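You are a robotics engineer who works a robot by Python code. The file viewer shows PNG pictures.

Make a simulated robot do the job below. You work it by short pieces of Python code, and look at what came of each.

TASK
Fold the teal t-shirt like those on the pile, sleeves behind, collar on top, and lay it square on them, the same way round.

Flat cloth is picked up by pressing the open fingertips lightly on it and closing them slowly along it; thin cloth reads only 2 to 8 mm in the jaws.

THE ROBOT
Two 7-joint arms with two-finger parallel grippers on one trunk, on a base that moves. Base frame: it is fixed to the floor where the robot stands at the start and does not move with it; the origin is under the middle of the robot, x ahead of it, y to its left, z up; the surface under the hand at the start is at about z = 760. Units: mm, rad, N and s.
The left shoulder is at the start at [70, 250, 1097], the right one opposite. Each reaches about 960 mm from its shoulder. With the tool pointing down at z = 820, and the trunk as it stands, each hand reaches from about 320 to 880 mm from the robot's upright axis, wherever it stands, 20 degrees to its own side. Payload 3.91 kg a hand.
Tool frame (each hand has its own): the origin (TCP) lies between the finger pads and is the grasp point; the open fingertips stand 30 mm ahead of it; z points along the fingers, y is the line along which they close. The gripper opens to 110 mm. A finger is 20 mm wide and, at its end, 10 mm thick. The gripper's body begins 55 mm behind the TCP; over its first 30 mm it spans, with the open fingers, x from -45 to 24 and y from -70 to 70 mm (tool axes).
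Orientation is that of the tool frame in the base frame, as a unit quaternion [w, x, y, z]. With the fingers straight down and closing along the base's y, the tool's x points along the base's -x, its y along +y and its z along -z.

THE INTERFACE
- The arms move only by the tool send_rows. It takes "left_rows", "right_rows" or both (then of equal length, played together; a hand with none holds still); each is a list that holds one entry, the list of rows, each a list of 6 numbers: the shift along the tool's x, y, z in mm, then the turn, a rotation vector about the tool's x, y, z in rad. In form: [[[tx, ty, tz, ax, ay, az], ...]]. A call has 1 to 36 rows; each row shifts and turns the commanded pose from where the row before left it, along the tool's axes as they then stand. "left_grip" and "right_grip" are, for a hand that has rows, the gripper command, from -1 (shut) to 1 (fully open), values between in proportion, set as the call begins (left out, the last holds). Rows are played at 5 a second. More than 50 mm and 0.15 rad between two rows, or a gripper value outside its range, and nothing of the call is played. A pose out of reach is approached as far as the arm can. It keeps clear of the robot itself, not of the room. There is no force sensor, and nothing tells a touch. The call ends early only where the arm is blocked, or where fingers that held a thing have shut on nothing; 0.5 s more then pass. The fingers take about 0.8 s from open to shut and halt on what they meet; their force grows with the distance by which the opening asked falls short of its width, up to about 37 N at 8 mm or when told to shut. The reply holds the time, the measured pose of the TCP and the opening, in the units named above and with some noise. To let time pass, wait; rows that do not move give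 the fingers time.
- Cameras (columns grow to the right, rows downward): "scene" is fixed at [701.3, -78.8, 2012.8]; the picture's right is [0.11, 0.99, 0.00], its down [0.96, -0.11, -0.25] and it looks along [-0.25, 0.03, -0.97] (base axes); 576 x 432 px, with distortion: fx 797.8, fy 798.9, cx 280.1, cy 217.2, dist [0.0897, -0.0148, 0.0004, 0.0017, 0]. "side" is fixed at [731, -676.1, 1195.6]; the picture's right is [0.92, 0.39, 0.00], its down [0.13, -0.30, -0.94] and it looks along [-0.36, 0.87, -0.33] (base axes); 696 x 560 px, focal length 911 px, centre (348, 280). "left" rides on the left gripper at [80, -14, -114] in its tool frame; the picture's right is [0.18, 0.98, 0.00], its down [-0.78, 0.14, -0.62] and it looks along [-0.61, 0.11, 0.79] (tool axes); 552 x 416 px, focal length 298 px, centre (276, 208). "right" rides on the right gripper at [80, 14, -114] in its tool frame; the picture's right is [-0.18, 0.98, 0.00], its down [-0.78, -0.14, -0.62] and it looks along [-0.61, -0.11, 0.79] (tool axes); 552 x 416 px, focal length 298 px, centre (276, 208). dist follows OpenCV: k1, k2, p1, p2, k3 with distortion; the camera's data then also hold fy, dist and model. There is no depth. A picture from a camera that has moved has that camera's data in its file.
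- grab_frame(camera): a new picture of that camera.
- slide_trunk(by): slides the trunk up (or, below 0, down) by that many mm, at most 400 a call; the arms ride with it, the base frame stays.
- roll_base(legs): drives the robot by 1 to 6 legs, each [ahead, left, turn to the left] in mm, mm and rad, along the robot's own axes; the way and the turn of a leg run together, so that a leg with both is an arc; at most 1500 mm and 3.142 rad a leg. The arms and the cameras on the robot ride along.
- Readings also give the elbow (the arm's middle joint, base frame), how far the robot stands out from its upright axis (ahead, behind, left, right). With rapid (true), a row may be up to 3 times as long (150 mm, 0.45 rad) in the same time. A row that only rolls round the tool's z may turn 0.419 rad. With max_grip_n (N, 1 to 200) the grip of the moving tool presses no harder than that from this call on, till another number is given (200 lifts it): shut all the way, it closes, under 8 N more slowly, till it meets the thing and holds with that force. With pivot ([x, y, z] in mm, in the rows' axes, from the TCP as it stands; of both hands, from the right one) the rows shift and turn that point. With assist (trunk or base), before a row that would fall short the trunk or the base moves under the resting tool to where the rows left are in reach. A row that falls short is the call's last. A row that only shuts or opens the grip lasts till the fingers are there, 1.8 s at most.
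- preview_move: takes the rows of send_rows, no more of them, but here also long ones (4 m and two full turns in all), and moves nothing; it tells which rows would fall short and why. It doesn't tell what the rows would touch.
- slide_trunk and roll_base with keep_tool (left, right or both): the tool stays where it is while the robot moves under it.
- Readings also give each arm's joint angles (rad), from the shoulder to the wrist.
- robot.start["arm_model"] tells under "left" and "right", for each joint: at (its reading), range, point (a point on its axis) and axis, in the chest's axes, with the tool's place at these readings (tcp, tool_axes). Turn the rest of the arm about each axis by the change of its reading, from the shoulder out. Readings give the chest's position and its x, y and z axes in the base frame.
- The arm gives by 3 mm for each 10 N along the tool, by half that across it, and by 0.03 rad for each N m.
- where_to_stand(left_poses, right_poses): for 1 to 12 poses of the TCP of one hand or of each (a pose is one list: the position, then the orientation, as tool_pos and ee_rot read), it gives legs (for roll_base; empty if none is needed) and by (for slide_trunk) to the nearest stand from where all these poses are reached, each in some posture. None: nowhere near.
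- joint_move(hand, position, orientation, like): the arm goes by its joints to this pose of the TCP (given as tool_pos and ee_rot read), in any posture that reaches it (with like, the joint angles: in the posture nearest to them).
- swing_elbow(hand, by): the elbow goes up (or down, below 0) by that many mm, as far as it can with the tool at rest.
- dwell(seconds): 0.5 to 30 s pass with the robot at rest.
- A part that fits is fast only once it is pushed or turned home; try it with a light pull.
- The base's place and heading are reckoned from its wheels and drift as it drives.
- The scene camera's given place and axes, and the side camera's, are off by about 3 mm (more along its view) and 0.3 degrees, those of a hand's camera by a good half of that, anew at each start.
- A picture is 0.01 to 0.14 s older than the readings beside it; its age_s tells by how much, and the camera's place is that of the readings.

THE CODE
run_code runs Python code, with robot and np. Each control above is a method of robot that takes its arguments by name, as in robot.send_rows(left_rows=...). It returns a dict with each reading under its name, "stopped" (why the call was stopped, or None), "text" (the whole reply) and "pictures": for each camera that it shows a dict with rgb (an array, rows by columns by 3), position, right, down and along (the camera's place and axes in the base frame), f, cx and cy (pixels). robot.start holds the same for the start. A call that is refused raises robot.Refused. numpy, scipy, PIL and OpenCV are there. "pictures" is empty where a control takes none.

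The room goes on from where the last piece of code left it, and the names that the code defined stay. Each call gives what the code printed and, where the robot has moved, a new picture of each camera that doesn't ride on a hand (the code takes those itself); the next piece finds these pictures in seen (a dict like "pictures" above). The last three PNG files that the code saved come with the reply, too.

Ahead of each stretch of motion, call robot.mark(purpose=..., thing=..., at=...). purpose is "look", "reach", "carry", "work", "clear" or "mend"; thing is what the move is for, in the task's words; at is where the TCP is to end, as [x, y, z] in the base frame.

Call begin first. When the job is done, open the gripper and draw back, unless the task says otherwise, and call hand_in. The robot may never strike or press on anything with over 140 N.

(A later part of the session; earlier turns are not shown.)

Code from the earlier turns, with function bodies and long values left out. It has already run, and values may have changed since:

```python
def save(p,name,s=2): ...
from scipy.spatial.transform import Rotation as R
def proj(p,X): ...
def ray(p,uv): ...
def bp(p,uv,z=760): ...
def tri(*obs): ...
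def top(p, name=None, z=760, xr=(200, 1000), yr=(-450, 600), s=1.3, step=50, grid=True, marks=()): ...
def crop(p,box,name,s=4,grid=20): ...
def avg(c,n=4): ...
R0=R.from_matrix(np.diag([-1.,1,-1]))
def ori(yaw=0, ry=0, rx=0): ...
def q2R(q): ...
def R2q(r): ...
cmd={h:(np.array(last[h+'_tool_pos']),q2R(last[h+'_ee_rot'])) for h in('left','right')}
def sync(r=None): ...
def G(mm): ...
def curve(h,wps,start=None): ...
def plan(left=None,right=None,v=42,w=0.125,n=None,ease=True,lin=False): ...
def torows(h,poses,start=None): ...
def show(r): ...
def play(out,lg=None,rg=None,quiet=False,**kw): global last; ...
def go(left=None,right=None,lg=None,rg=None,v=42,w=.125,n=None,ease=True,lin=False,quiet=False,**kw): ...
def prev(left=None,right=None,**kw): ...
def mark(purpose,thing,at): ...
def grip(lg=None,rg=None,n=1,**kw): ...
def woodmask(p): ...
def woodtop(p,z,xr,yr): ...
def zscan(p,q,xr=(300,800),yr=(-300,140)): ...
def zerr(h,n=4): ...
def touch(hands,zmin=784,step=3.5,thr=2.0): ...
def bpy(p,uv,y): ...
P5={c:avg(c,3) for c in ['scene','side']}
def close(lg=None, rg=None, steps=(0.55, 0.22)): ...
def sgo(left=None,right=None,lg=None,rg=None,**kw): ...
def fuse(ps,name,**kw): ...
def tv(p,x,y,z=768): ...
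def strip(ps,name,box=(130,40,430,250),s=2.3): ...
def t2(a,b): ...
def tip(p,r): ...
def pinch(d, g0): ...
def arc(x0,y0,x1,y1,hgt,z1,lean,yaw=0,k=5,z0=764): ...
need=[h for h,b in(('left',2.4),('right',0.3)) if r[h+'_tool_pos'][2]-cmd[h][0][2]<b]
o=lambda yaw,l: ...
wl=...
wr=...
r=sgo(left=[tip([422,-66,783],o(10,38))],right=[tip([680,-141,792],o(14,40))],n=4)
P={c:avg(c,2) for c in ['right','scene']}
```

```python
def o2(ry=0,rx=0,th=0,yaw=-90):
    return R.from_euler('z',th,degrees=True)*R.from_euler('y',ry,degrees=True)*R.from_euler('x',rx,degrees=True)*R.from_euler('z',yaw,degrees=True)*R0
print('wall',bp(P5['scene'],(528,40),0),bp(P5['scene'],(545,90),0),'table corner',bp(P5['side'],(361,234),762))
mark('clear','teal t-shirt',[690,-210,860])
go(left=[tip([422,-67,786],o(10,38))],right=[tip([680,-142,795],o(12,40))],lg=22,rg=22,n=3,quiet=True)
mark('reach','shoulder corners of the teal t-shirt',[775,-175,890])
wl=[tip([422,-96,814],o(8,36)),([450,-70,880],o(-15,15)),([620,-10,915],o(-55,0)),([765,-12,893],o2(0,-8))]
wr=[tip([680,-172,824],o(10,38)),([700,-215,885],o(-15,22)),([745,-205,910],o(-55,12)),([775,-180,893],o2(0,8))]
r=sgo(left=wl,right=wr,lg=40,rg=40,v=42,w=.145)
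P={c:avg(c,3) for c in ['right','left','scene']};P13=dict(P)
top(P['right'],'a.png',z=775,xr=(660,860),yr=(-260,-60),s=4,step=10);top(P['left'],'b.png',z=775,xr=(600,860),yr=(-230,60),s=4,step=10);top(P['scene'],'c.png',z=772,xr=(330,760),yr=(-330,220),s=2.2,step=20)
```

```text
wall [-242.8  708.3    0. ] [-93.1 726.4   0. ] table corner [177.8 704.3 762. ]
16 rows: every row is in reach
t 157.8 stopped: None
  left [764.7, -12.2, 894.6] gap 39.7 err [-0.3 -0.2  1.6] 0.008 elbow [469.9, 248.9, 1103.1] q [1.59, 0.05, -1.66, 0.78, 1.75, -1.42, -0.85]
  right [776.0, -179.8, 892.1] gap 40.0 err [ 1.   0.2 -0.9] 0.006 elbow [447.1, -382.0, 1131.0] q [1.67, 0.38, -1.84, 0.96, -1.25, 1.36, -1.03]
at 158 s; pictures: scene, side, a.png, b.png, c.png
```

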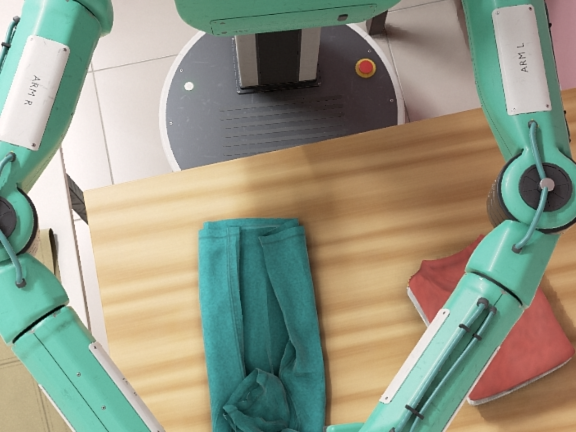

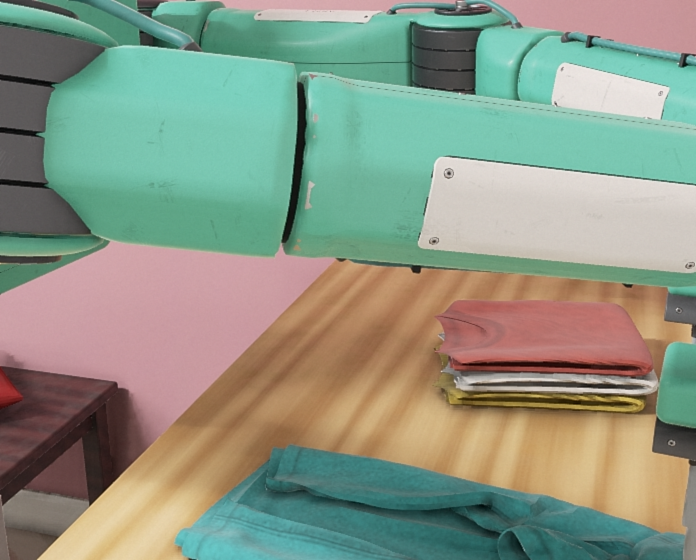

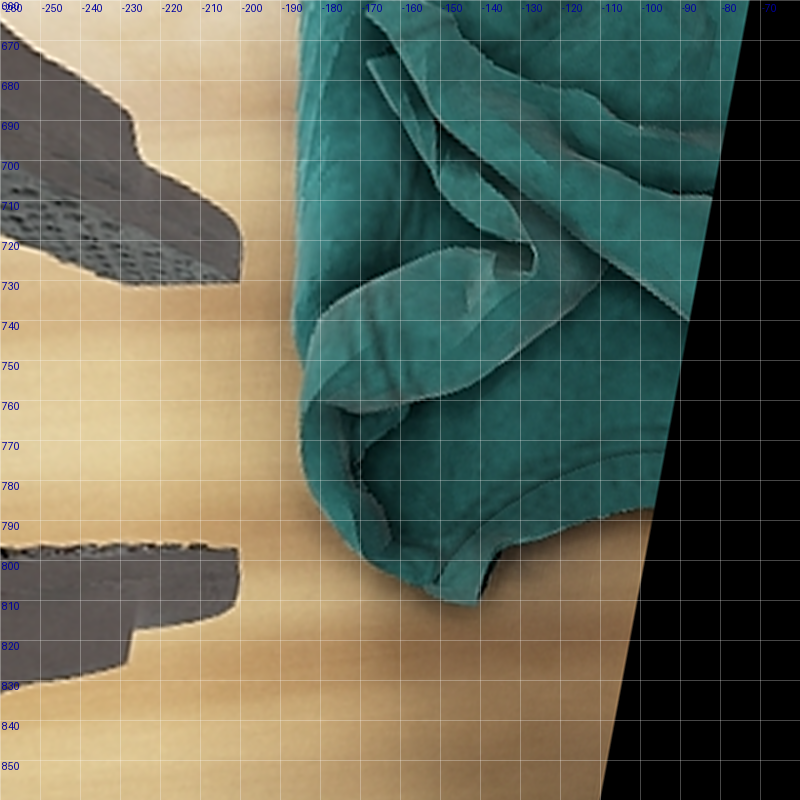

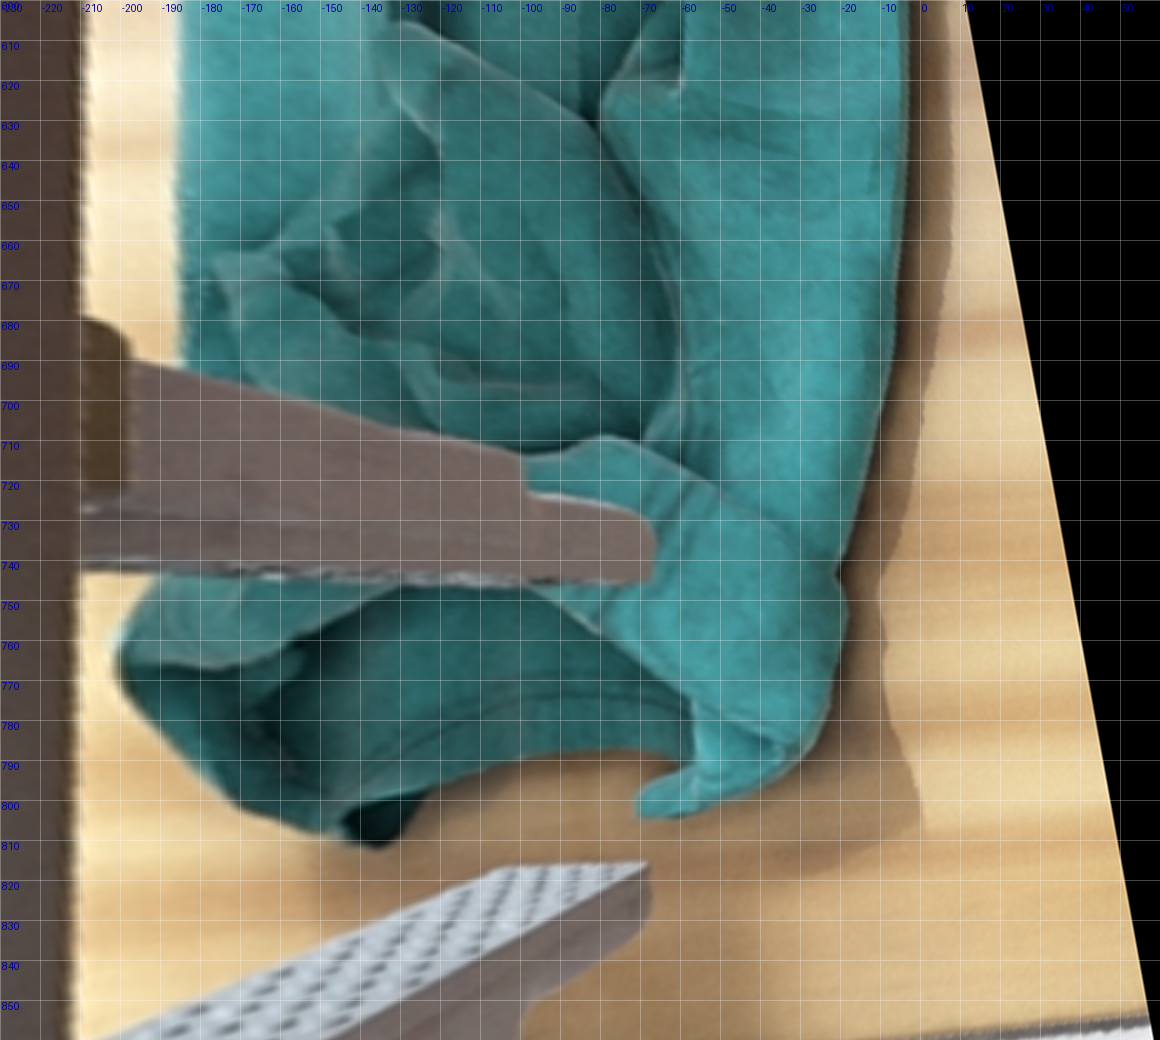

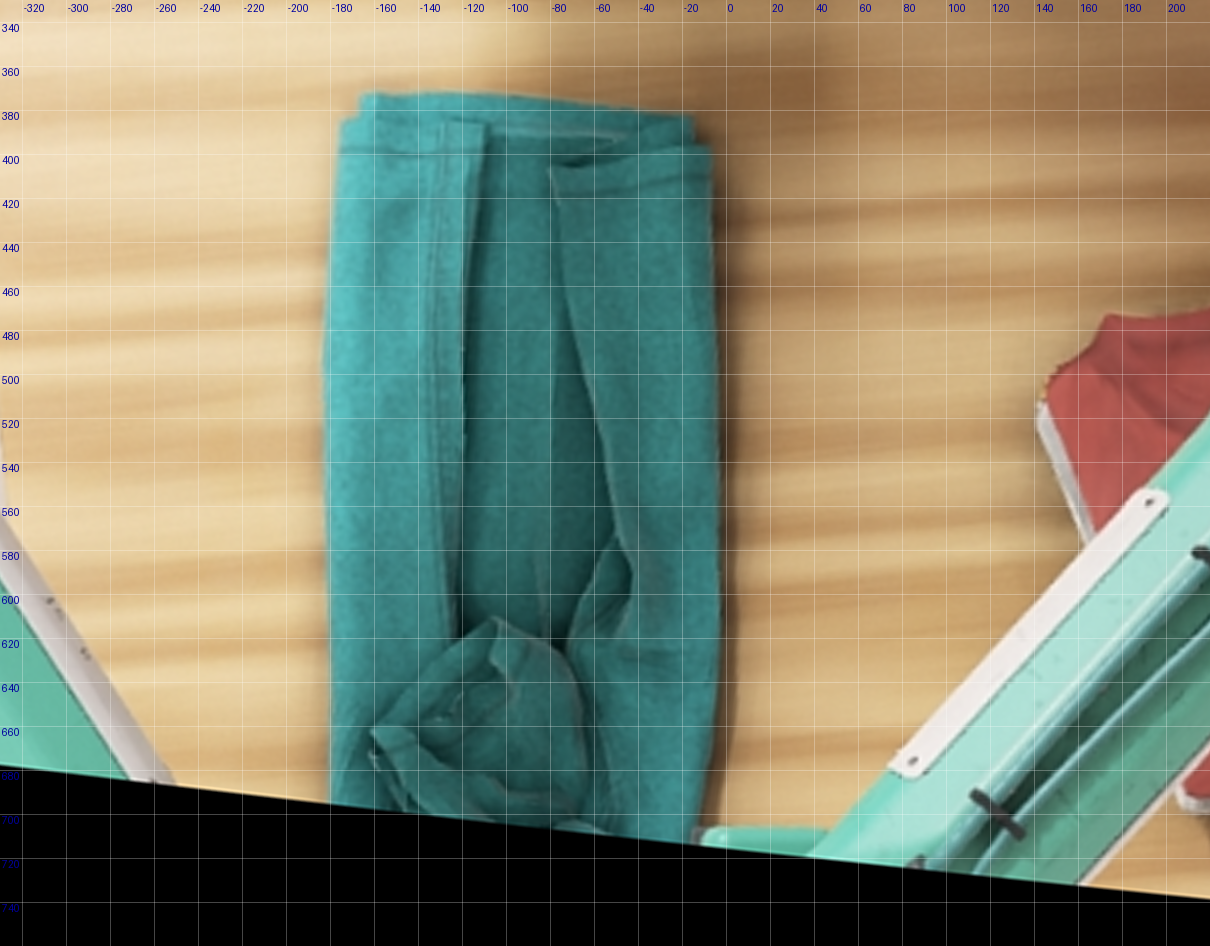

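```python
crop(P['right'],(120,0,400,220),'a.png',4.5,10);crop(P['left'],(110,20,400,250),'b.png',4.5,10)
A,B=P['right'],P['left']
def t3(a,b,z=775): return tri((A,tv(A,*a,z)),(B,tv(B,*b,z)))
print('N neck',t3((811,-142),(812,-136)))
print('N flap top',t3((762,-183),(764,-200)))
```

```text
N neck (array([ 812.7, -142.4,  768.7]), [1.1337488165741918, 1.133748816574411])
N flap top (array([ 763.5, -178.6,  791.5]), [0.5496018117161424, 0.5496018117164209])
at 158 s; pictures: a.png, b.png
```

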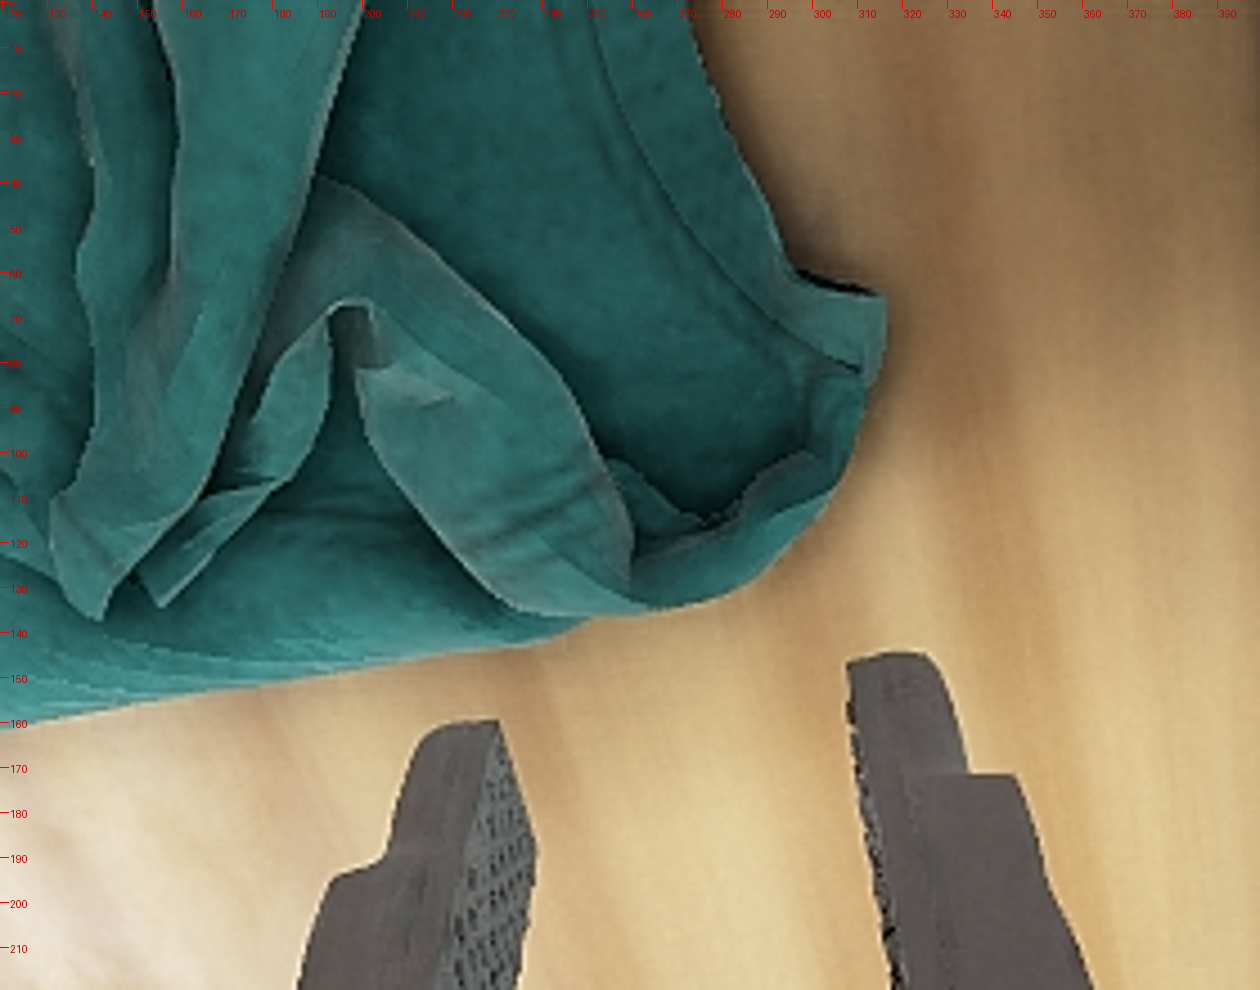

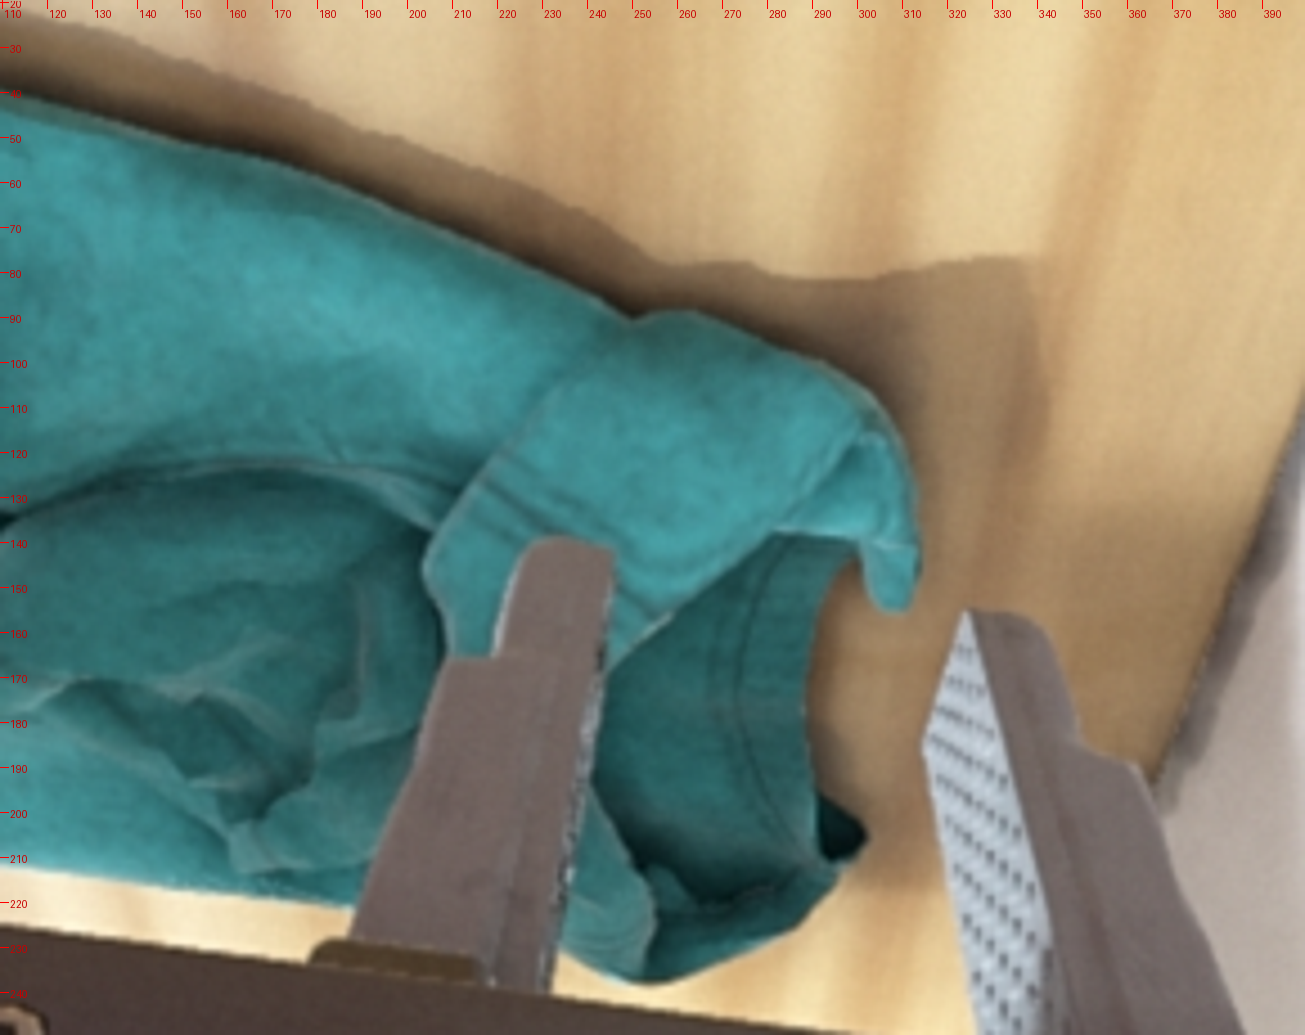

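```python
mark('reach','shoulder corners of the teal t-shirt',[789,-172,794])
wl=[tip([783,-32,815],o2(2,-8)),tip([784,-32,763],o2(2,-8))]
wr=[tip([788,-168,815],o2(2,8)),tip([788,-168,765],o2(2,8))]
r=sgo(left=wl,right=wr,lg=44,rg=46,v=26)
P={c:avg(c,1) for c in ['right','left']}
strip([P['right'],P['left']],'a.png')
```

```text
6 rows: every row is in reach
t 159.4 stopped: None
  left [787.4, -29.0, 795.9] gap 43.8 err [ 2.4 -1.2  3.2] 0.007 elbow [453.2, 146.9, 1040.9] q [1.43, -0.21, -1.62, 0.26, 1.7, -1.39, -1.12]
  right [790.4, -173.4, 795.7] gap 46.1 err [ 1.4 -1.2  1. ] 0.007 elbow [458.9, -341.0, 1069.9] q [1.51, 0.28, -1.84, 0.75, -1.26, 1.3, -1.14]
at 160 s; pictures: scene, side, a.png
```

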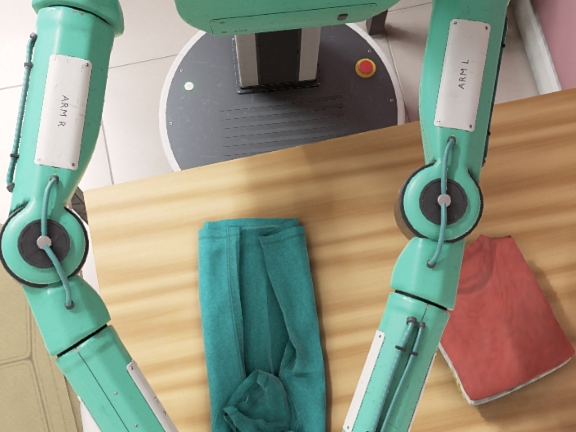

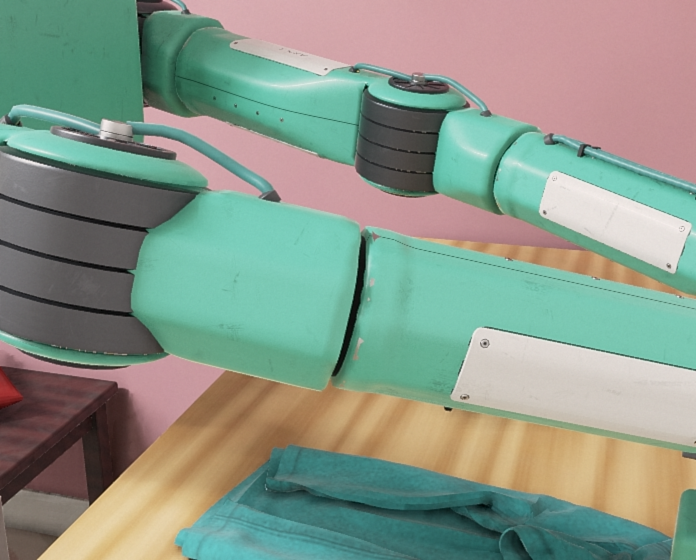

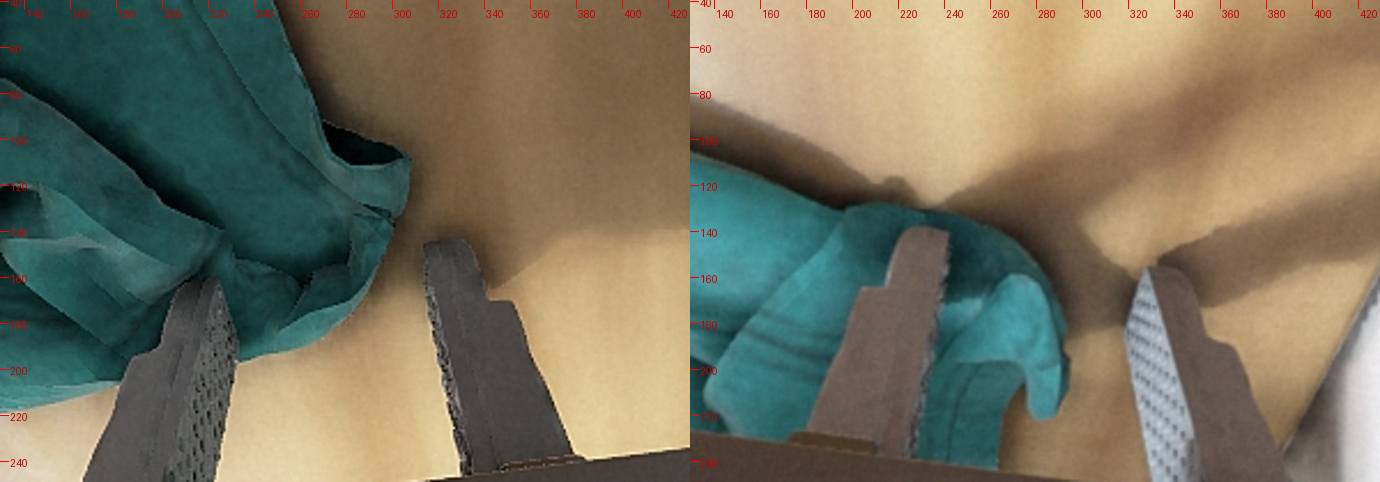

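```python
r=pinch({'left':[-14,0,0],'right':[-14,0,0]},45)
P={c:avg(c,1) for c in ['right','left']}
strip([P['right'],P['left']],'a.png')
def half(x0,x1,y0,y1,rx,hgt=150,z1=790,lean=-25,k=8):
    w=[]
    for i in range(1,k+1):
        s=i/k; a=np.pi*s
        w.append(tip([x0+(x1-x0)*((1-np.cos(a))/2*0.8+0.2*s),y0+(y1-y0)*s,765+(z1-765)*s+hgt*np.sin(a)],o2(2+(lean-2)*s,rx)))
    return w
wl=half(770,410,-32,-26,-8); wr=half(774,410,-168,-166,8)
r=prev(left=wl,right=wr,v=32)
```

```text
t 161.8 stopped: None
  left [772.0, -27.6, 795.8] gap 2.9 err [1.  0.2 3.1] 0.007 elbow [463.0, 194.0, 1045.0] q [1.45, -0.09, -1.69, 0.52, 1.74, -1.35, -0.98]
  right [776.9, -172.0, 796.5] gap 5.8 err [1.9 0.2 1.8] 0.008 elbow [455.0, -357.1, 1075.0] q [1.53, 0.32, -1.85, 0.85, -1.27, 1.28, -1.09]
18 rows: every row is in reach
at 162 s; pictures: scene, side, a.png
```

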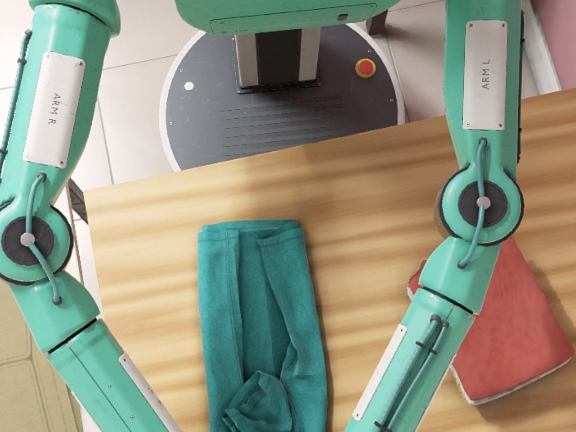

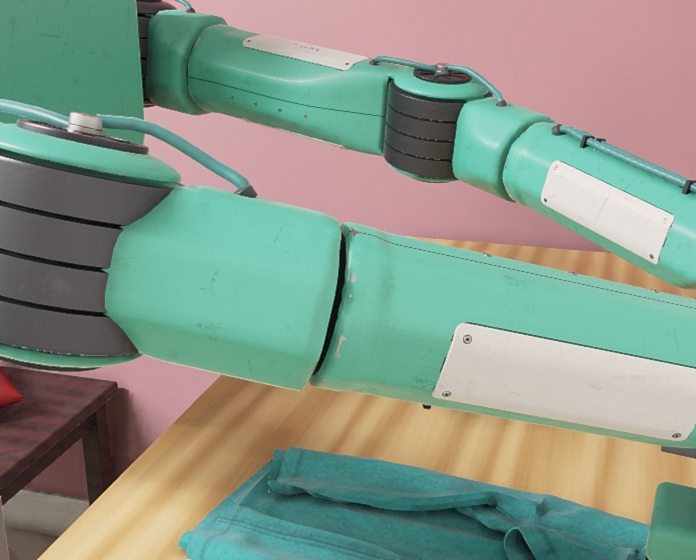

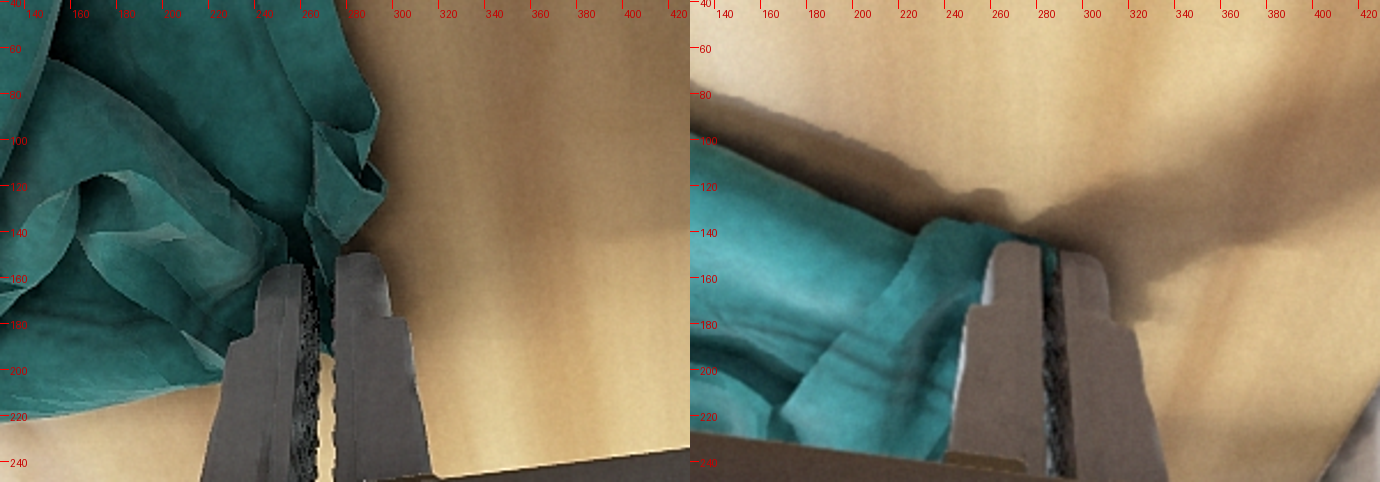

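```python
wl=half(770,412,-32,-23,-8); wr=half(774,412,-168,-163,8)
mark('work','teal t-shirt (fold it in half, collar on top)',wr[-1][0])
r=sgo(left=wl,right=wr,v=30)
P={c:avg(c,2) for c in ['right','left','scene']}
save(P['right'],'a.png',1.8);save(P['left'],'b.png',1.8);top(P['scene'],'c.png',z=785,xr=(330,700),yr=(-260,80),s=3,step=20)
```

```text
19 rows: every row is in reach
t 166.2 stopped: None
  left [398.8, -19.4, 817.0] gap 2.9 err [-0.6 -0.6  0.1] 0.005 elbow [463.0, 324.0, 1115.1] q [1.63, 0.23, -1.98, 2.27, 0.89, -1.34, 0.59]
  right [400.4, -165.2, 815.0] gap 2.9 err [ 1.   2.  -1.9] 0.008 elbow [348.8, -537.0, 1114.0] q [1.66, 0.84, -2.12, 2.51, -2.42, 1.21, 0.29]
at 167 s; pictures: scene, side, a.png, b.png, c.png
```

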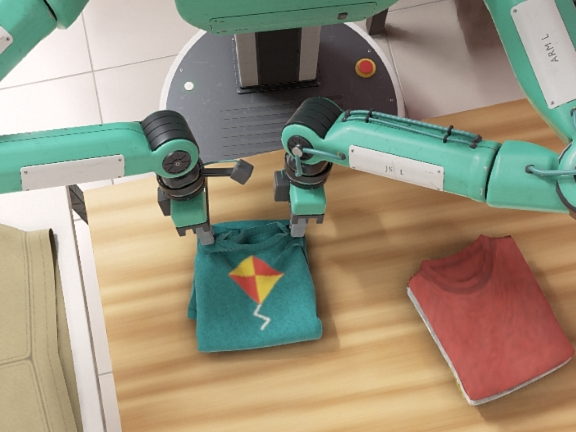

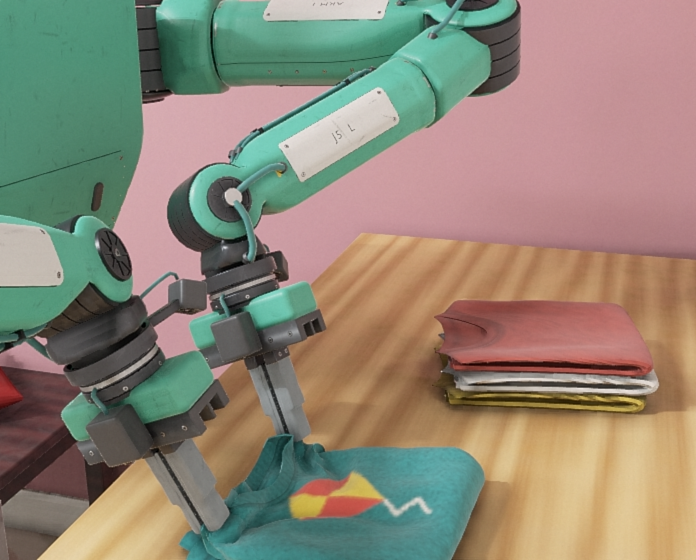

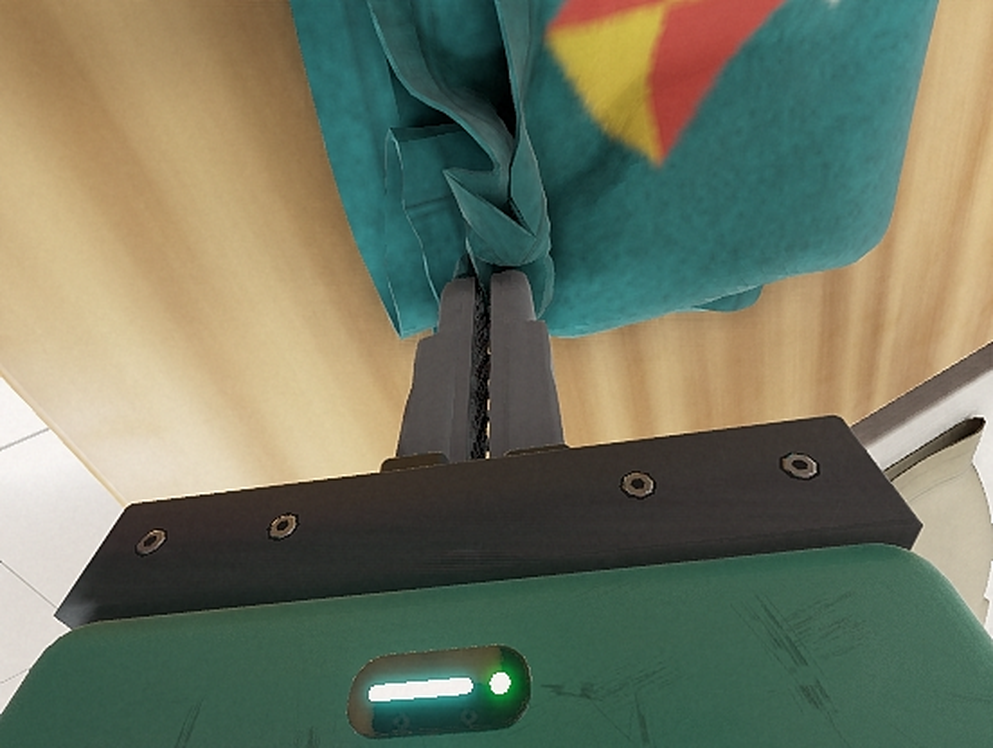

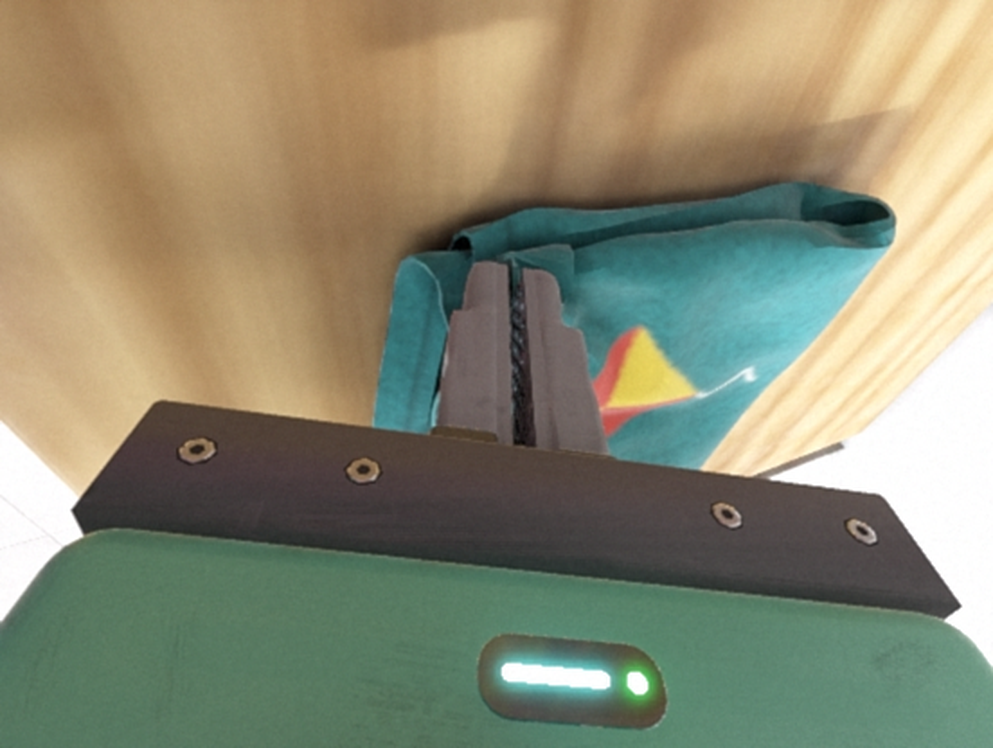

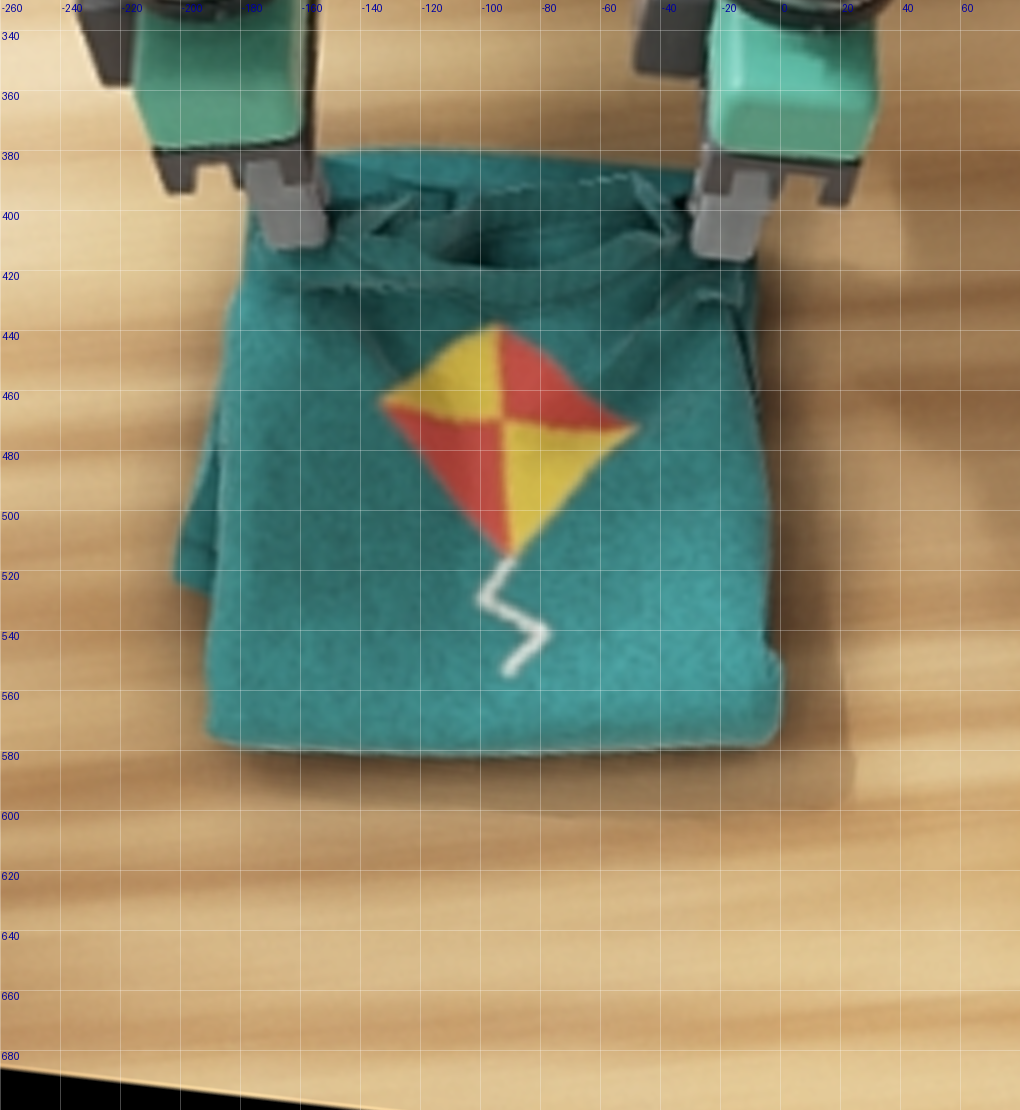

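```python
mark('reach','folded teal t-shirt (all layers at the collar end)',[397,-165,850])
go(left=[tip([412,-23,791],o2(-25,-8))],right=[tip([412,-163,792],o2(-25,8))],lg=26,rg=26,n=3,quiet=True)
r=sgo(left=[tip([397,-21,818],o2(-20,-8)),tip([396,-22,835],o2(-3,-8))],right=[tip([397,-165,819],o2(-20,8)),tip([396,-164,836],o2(-3,8))],lg=54,rg=54,v=24)
P={c:avg(c,3) for c in ['right','left','scene','side']};P14=dict(P)
top(P['right'],'a.png',z=778,xr=(330,600),yr=(-240,-60),s=3.6,step=10);top(P['left'],'b.png',z=778,xr=(330,600),yr=(-200,50),s=3.6,step=10);top(P['scene'],'c.png',z=785,xr=(330,640),yr=(-260,80),s=3,step=20)
```

```text
5 rows: right hand would fall short: row 1 (row 1: joint 4 at its end (1 is at the shoulder); short by 14.0 mm and 0.035 rad; another posture of the arm reaches the last pose; with assist the robot looks for a place from which the rows are in reach)
Traceback (most recent call last):
  File "code61", line 4, in <module>
    r=sgo(left=[tip([397,-21,818],o2(-20,-8)),tip([396,-22,835],o2(-3,-8))],right=[tip([397,-165,819],o2(-20,8)),tip([396,-164,836],o2(-3,8))],lg=54,rg=54,v=24)
  File "code32", line 6, in sgo
    if 'every row is in reach' not in r['text']: raise RuntimeError('not in reach')
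                                                 ^^^^^^^^^^^^^^^^^^^^^^^^^^^^^^^^^^
RuntimeError: not in reach
at 168 s; pictures: scene, side
```

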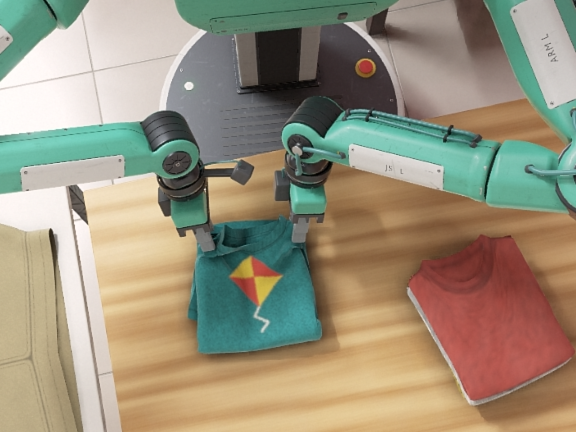

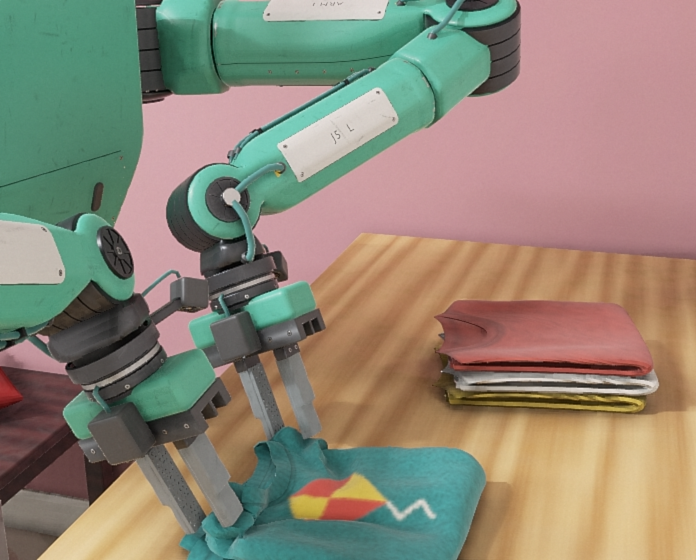

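```python
r=sgo(left=[tip([401,-21,812],o2(-13,-8)),tip([396,-22,835],o2(-3,-8))],right=[tip([401,-165,813],o2(-13,8)),tip([396,-164,836],o2(-3,8))],lg=54,rg=54,v=24)
P={c:avg(c,3) for c in ['right','left','scene','side']};P14=dict(P)
top(P['right'],'a.png',z=778,xr=(330,600),yr=(-240,-60),s=3.6,step=10);top(P['left'],'b.png',z=778,xr=(330,600),yr=(-200,50),s=3.6,step=10);top(P['scene'],'c.png',z=785,xr=(330,640),yr=(-260,80),s=3,step=20)
```

```text
5 rows: every row is in reach
t 170.5 stopped: None
  left [394.1, -17.1, 864.3] gap 53.8 err [-0.3  0.7 -0.4] 0.009 elbow [451.9, 364.8, 1134.9] q [1.68, 0.34, -1.8, 2.18, 1.44, -1.23, 0.28]
  right [395.5, -166.9, 863.8] gap 53.8 err [ 1.1  1.3 -1.9] 0.003 elbow [335.0, -542.0, 1166.1] q [1.86, 0.86, -2.04, 2.39, -1.68, 1.12, -0.06]
at 171 s; pictures: scene, side, a.png, b.png, c.png
```

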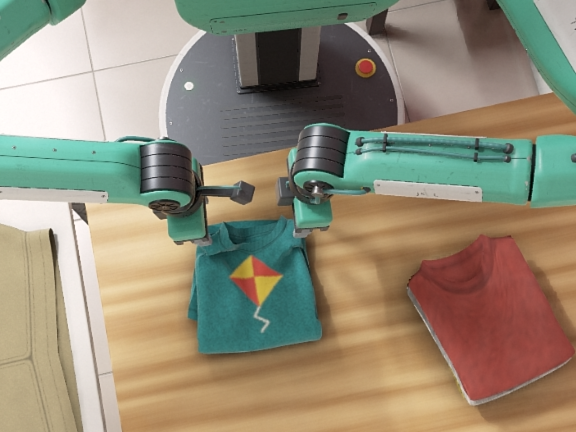

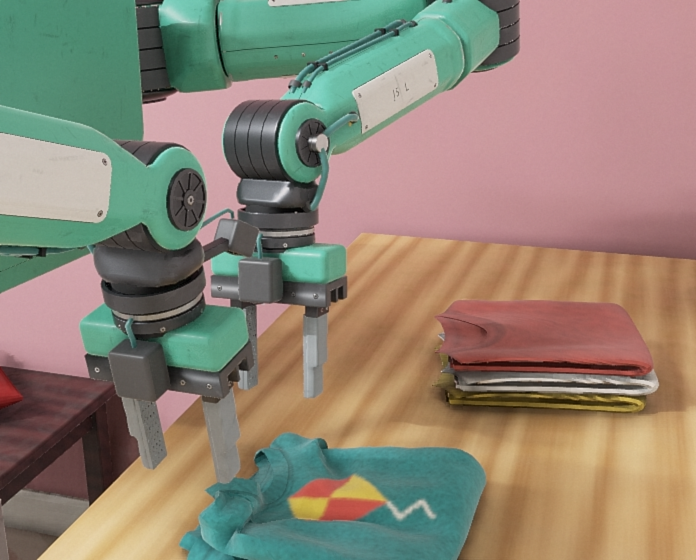

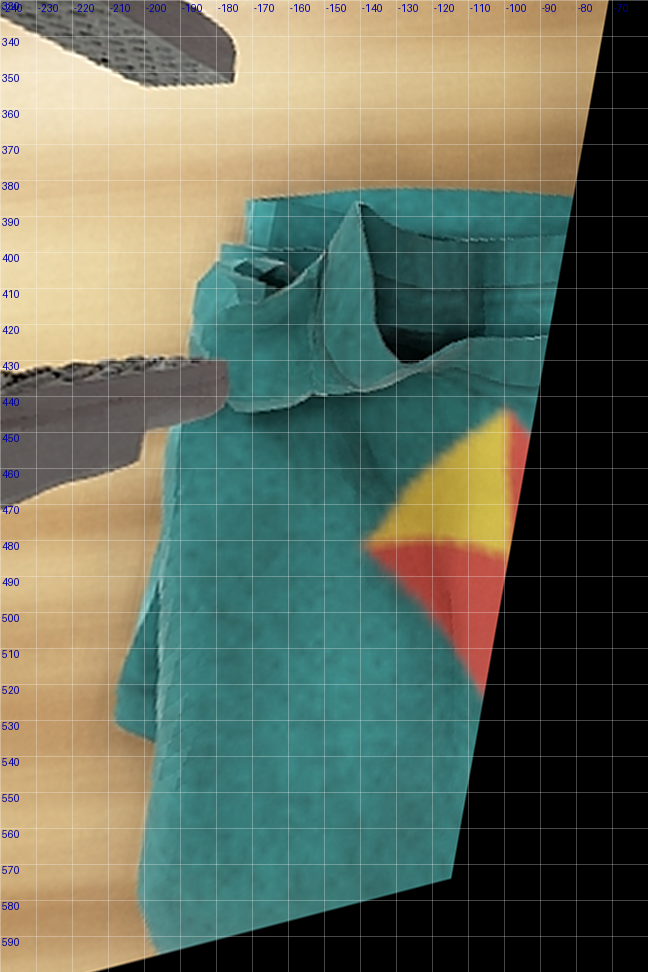

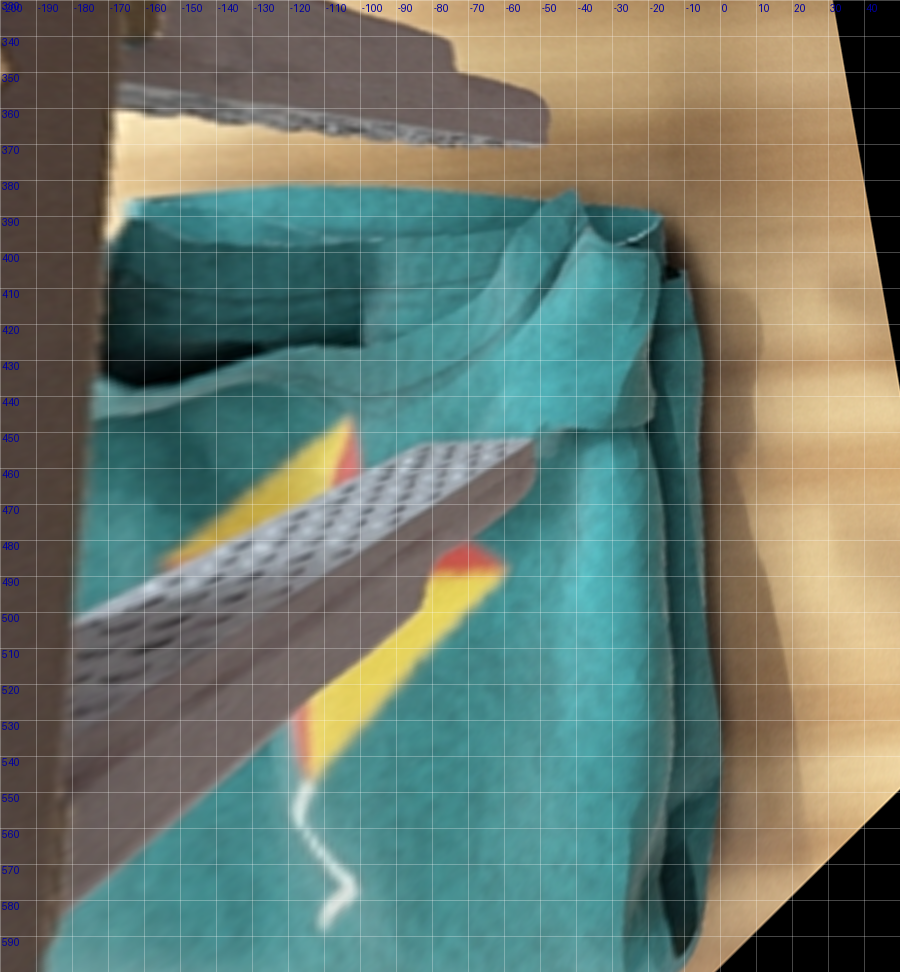

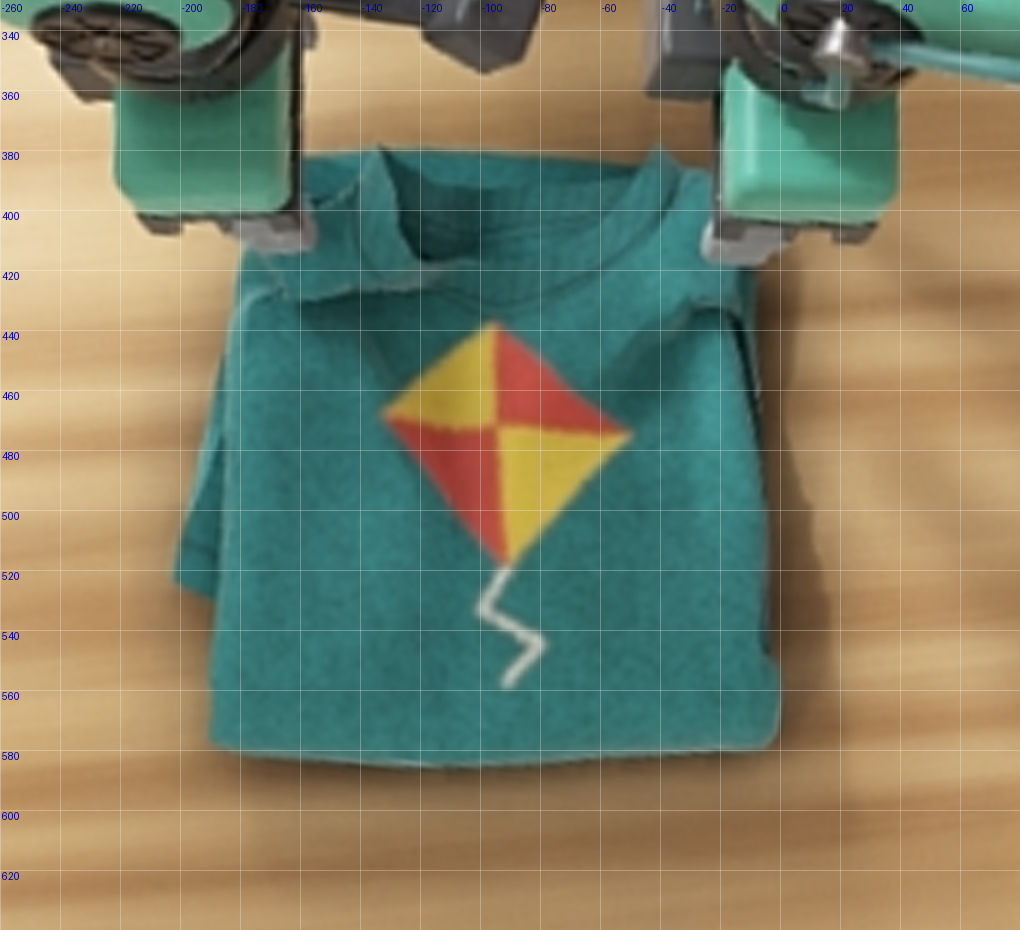

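```python
mark('reach','folded teal t-shirt (all layers at the collar end)',[395,-168,796])
r=sgo(left=[tip([398,-27,766],o2(-4,-8))],right=[tip([396,-164,767],o2(-4,8))],v=22)
P={c:avg(c,1) for c in ['right','left']}
strip([P['right'],P['left']],'a.png')
```

```text
5 rows: every row is in reach
t 172.0 stopped: None
  left [395.9, -22.1, 797.2] gap 54.1 err [-0.   0.7  1.6] 0.015 elbow [457.0, 351.0, 1093.9] q [1.57, 0.3, -1.91, 2.13, 1.25, -1.17, 0.32]
  right [395.2, -166.4, 797.6] gap 53.8 err [1.3 1.8 1. ] 0.009 elbow [351.0, -534.1, 1126.1] q [1.7, 0.83, -2.11, 2.35, -1.92, 1.06, 0.01]
at 172 s; pictures: scene, side, a.png
```

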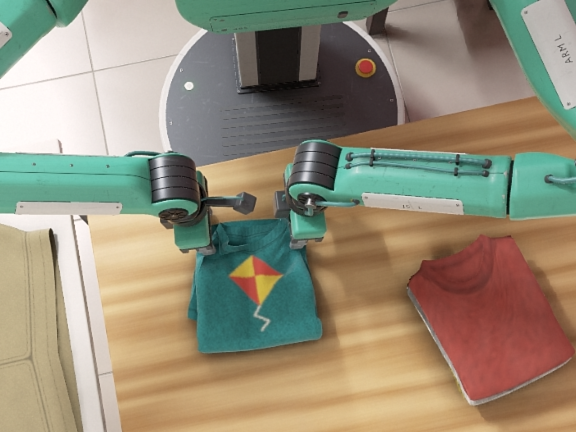

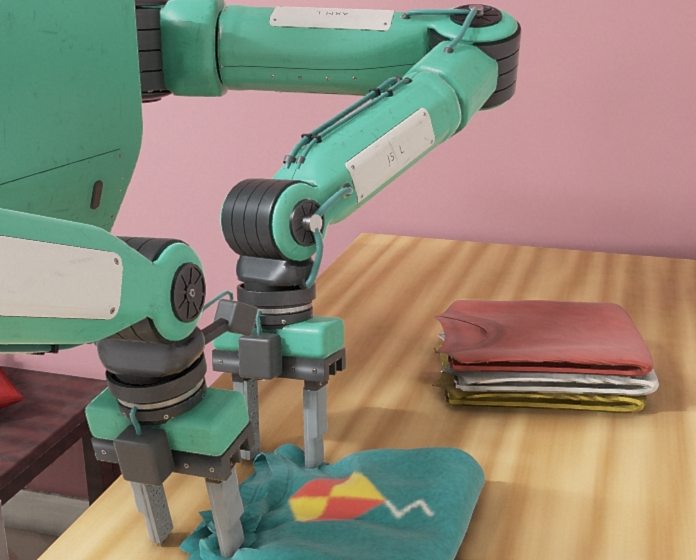

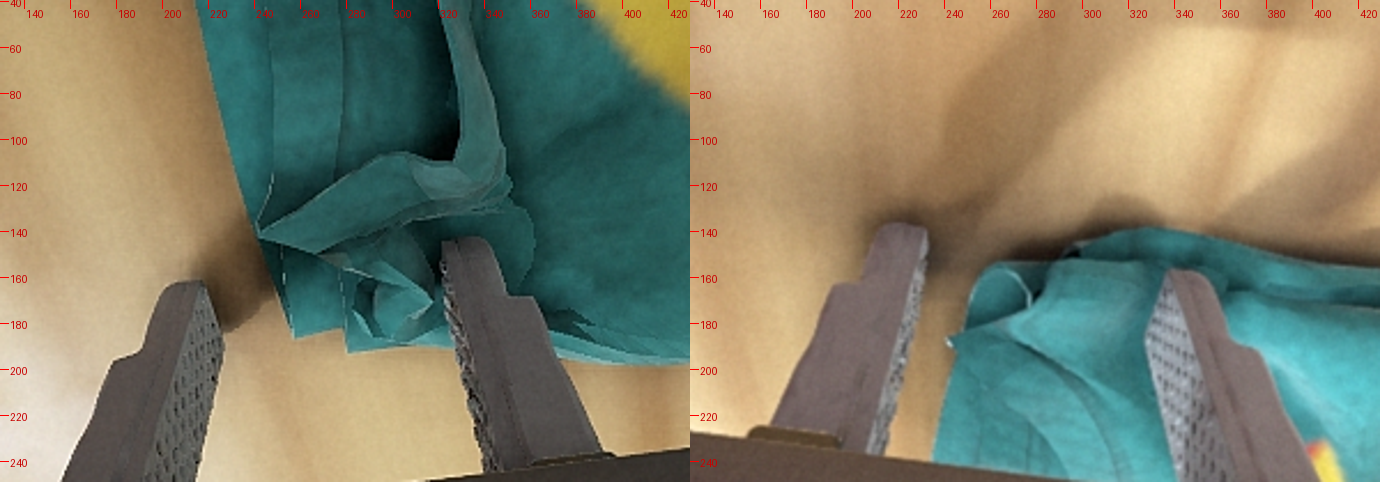

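```python
base={h:cmd[h] for h in cmd}
for f,g,n in((0.3,38,2),(0.65,20,2),(1.0,0,4)):
    r=play({h:[(base[h][0]+np.array([12,0,-0.5])*f,base[h][1])]*n for h in base},g,g,quiet=g>0)
Pa={c:avg(c,1) for c in ['right','left']}
assert min(r['left_finger_gap'],r['right_finger_gap'])>1
mark('carry','folded teal t-shirt',[508,165,865])
r=sgo(left=[tip([414,-26,795],o2(-4,-8)),tip([432,-25,845],o2(-3,-8))],right=[tip([412,-165,795],o2(-4,8)),tip([430,-166,845],o2(-3,8))],v=26)
P={c:avg(c,1) for c in ['right','left']}
strip([Pa['right'],Pa['left'],P['right'],P['left']],'a.png',(130,20,500,250),1.9)
```

```text
t 176.3 stopped: None
  left [407.5, -22.6, 799.0] gap 5.8 err [-0.4  0.2  3.9] 0.010 elbow [457.0, 354.0, 1093.9] q [1.58, 0.31, -1.9, 2.1, 1.29, -1.17, 0.28]
  right [405.4, -166.7, 798.3] gap 4.2 err [-0.5  1.5  2.2] 0.008 elbow [352.0, -531.9, 1128.9] q [1.72, 0.83, -2.12, 2.33, -1.88, 1.05, -0.02]
5 rows: every row is in reach
t 178.8 stopped: None
  left [429.9, -19.7, 874.4] gap 5.4 err [-0.5  1.1 -0.3] 0.006 elbow [450.1, 367.8, 1140.9] q [1.69, 0.35, -1.79, 2.09, 1.49, -1.23, 0.17]
  right [430.0, -169.5, 872.5] gap 3.8 err [ 1.6  0.7 -2.2] 0.010 elbow [335.9, -541.0, 1168.1] q [1.85, 0.86, -2.01, 2.3, -1.62, 1.14, -0.15]
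at 179 s; pictures: scene, side, a.png
```

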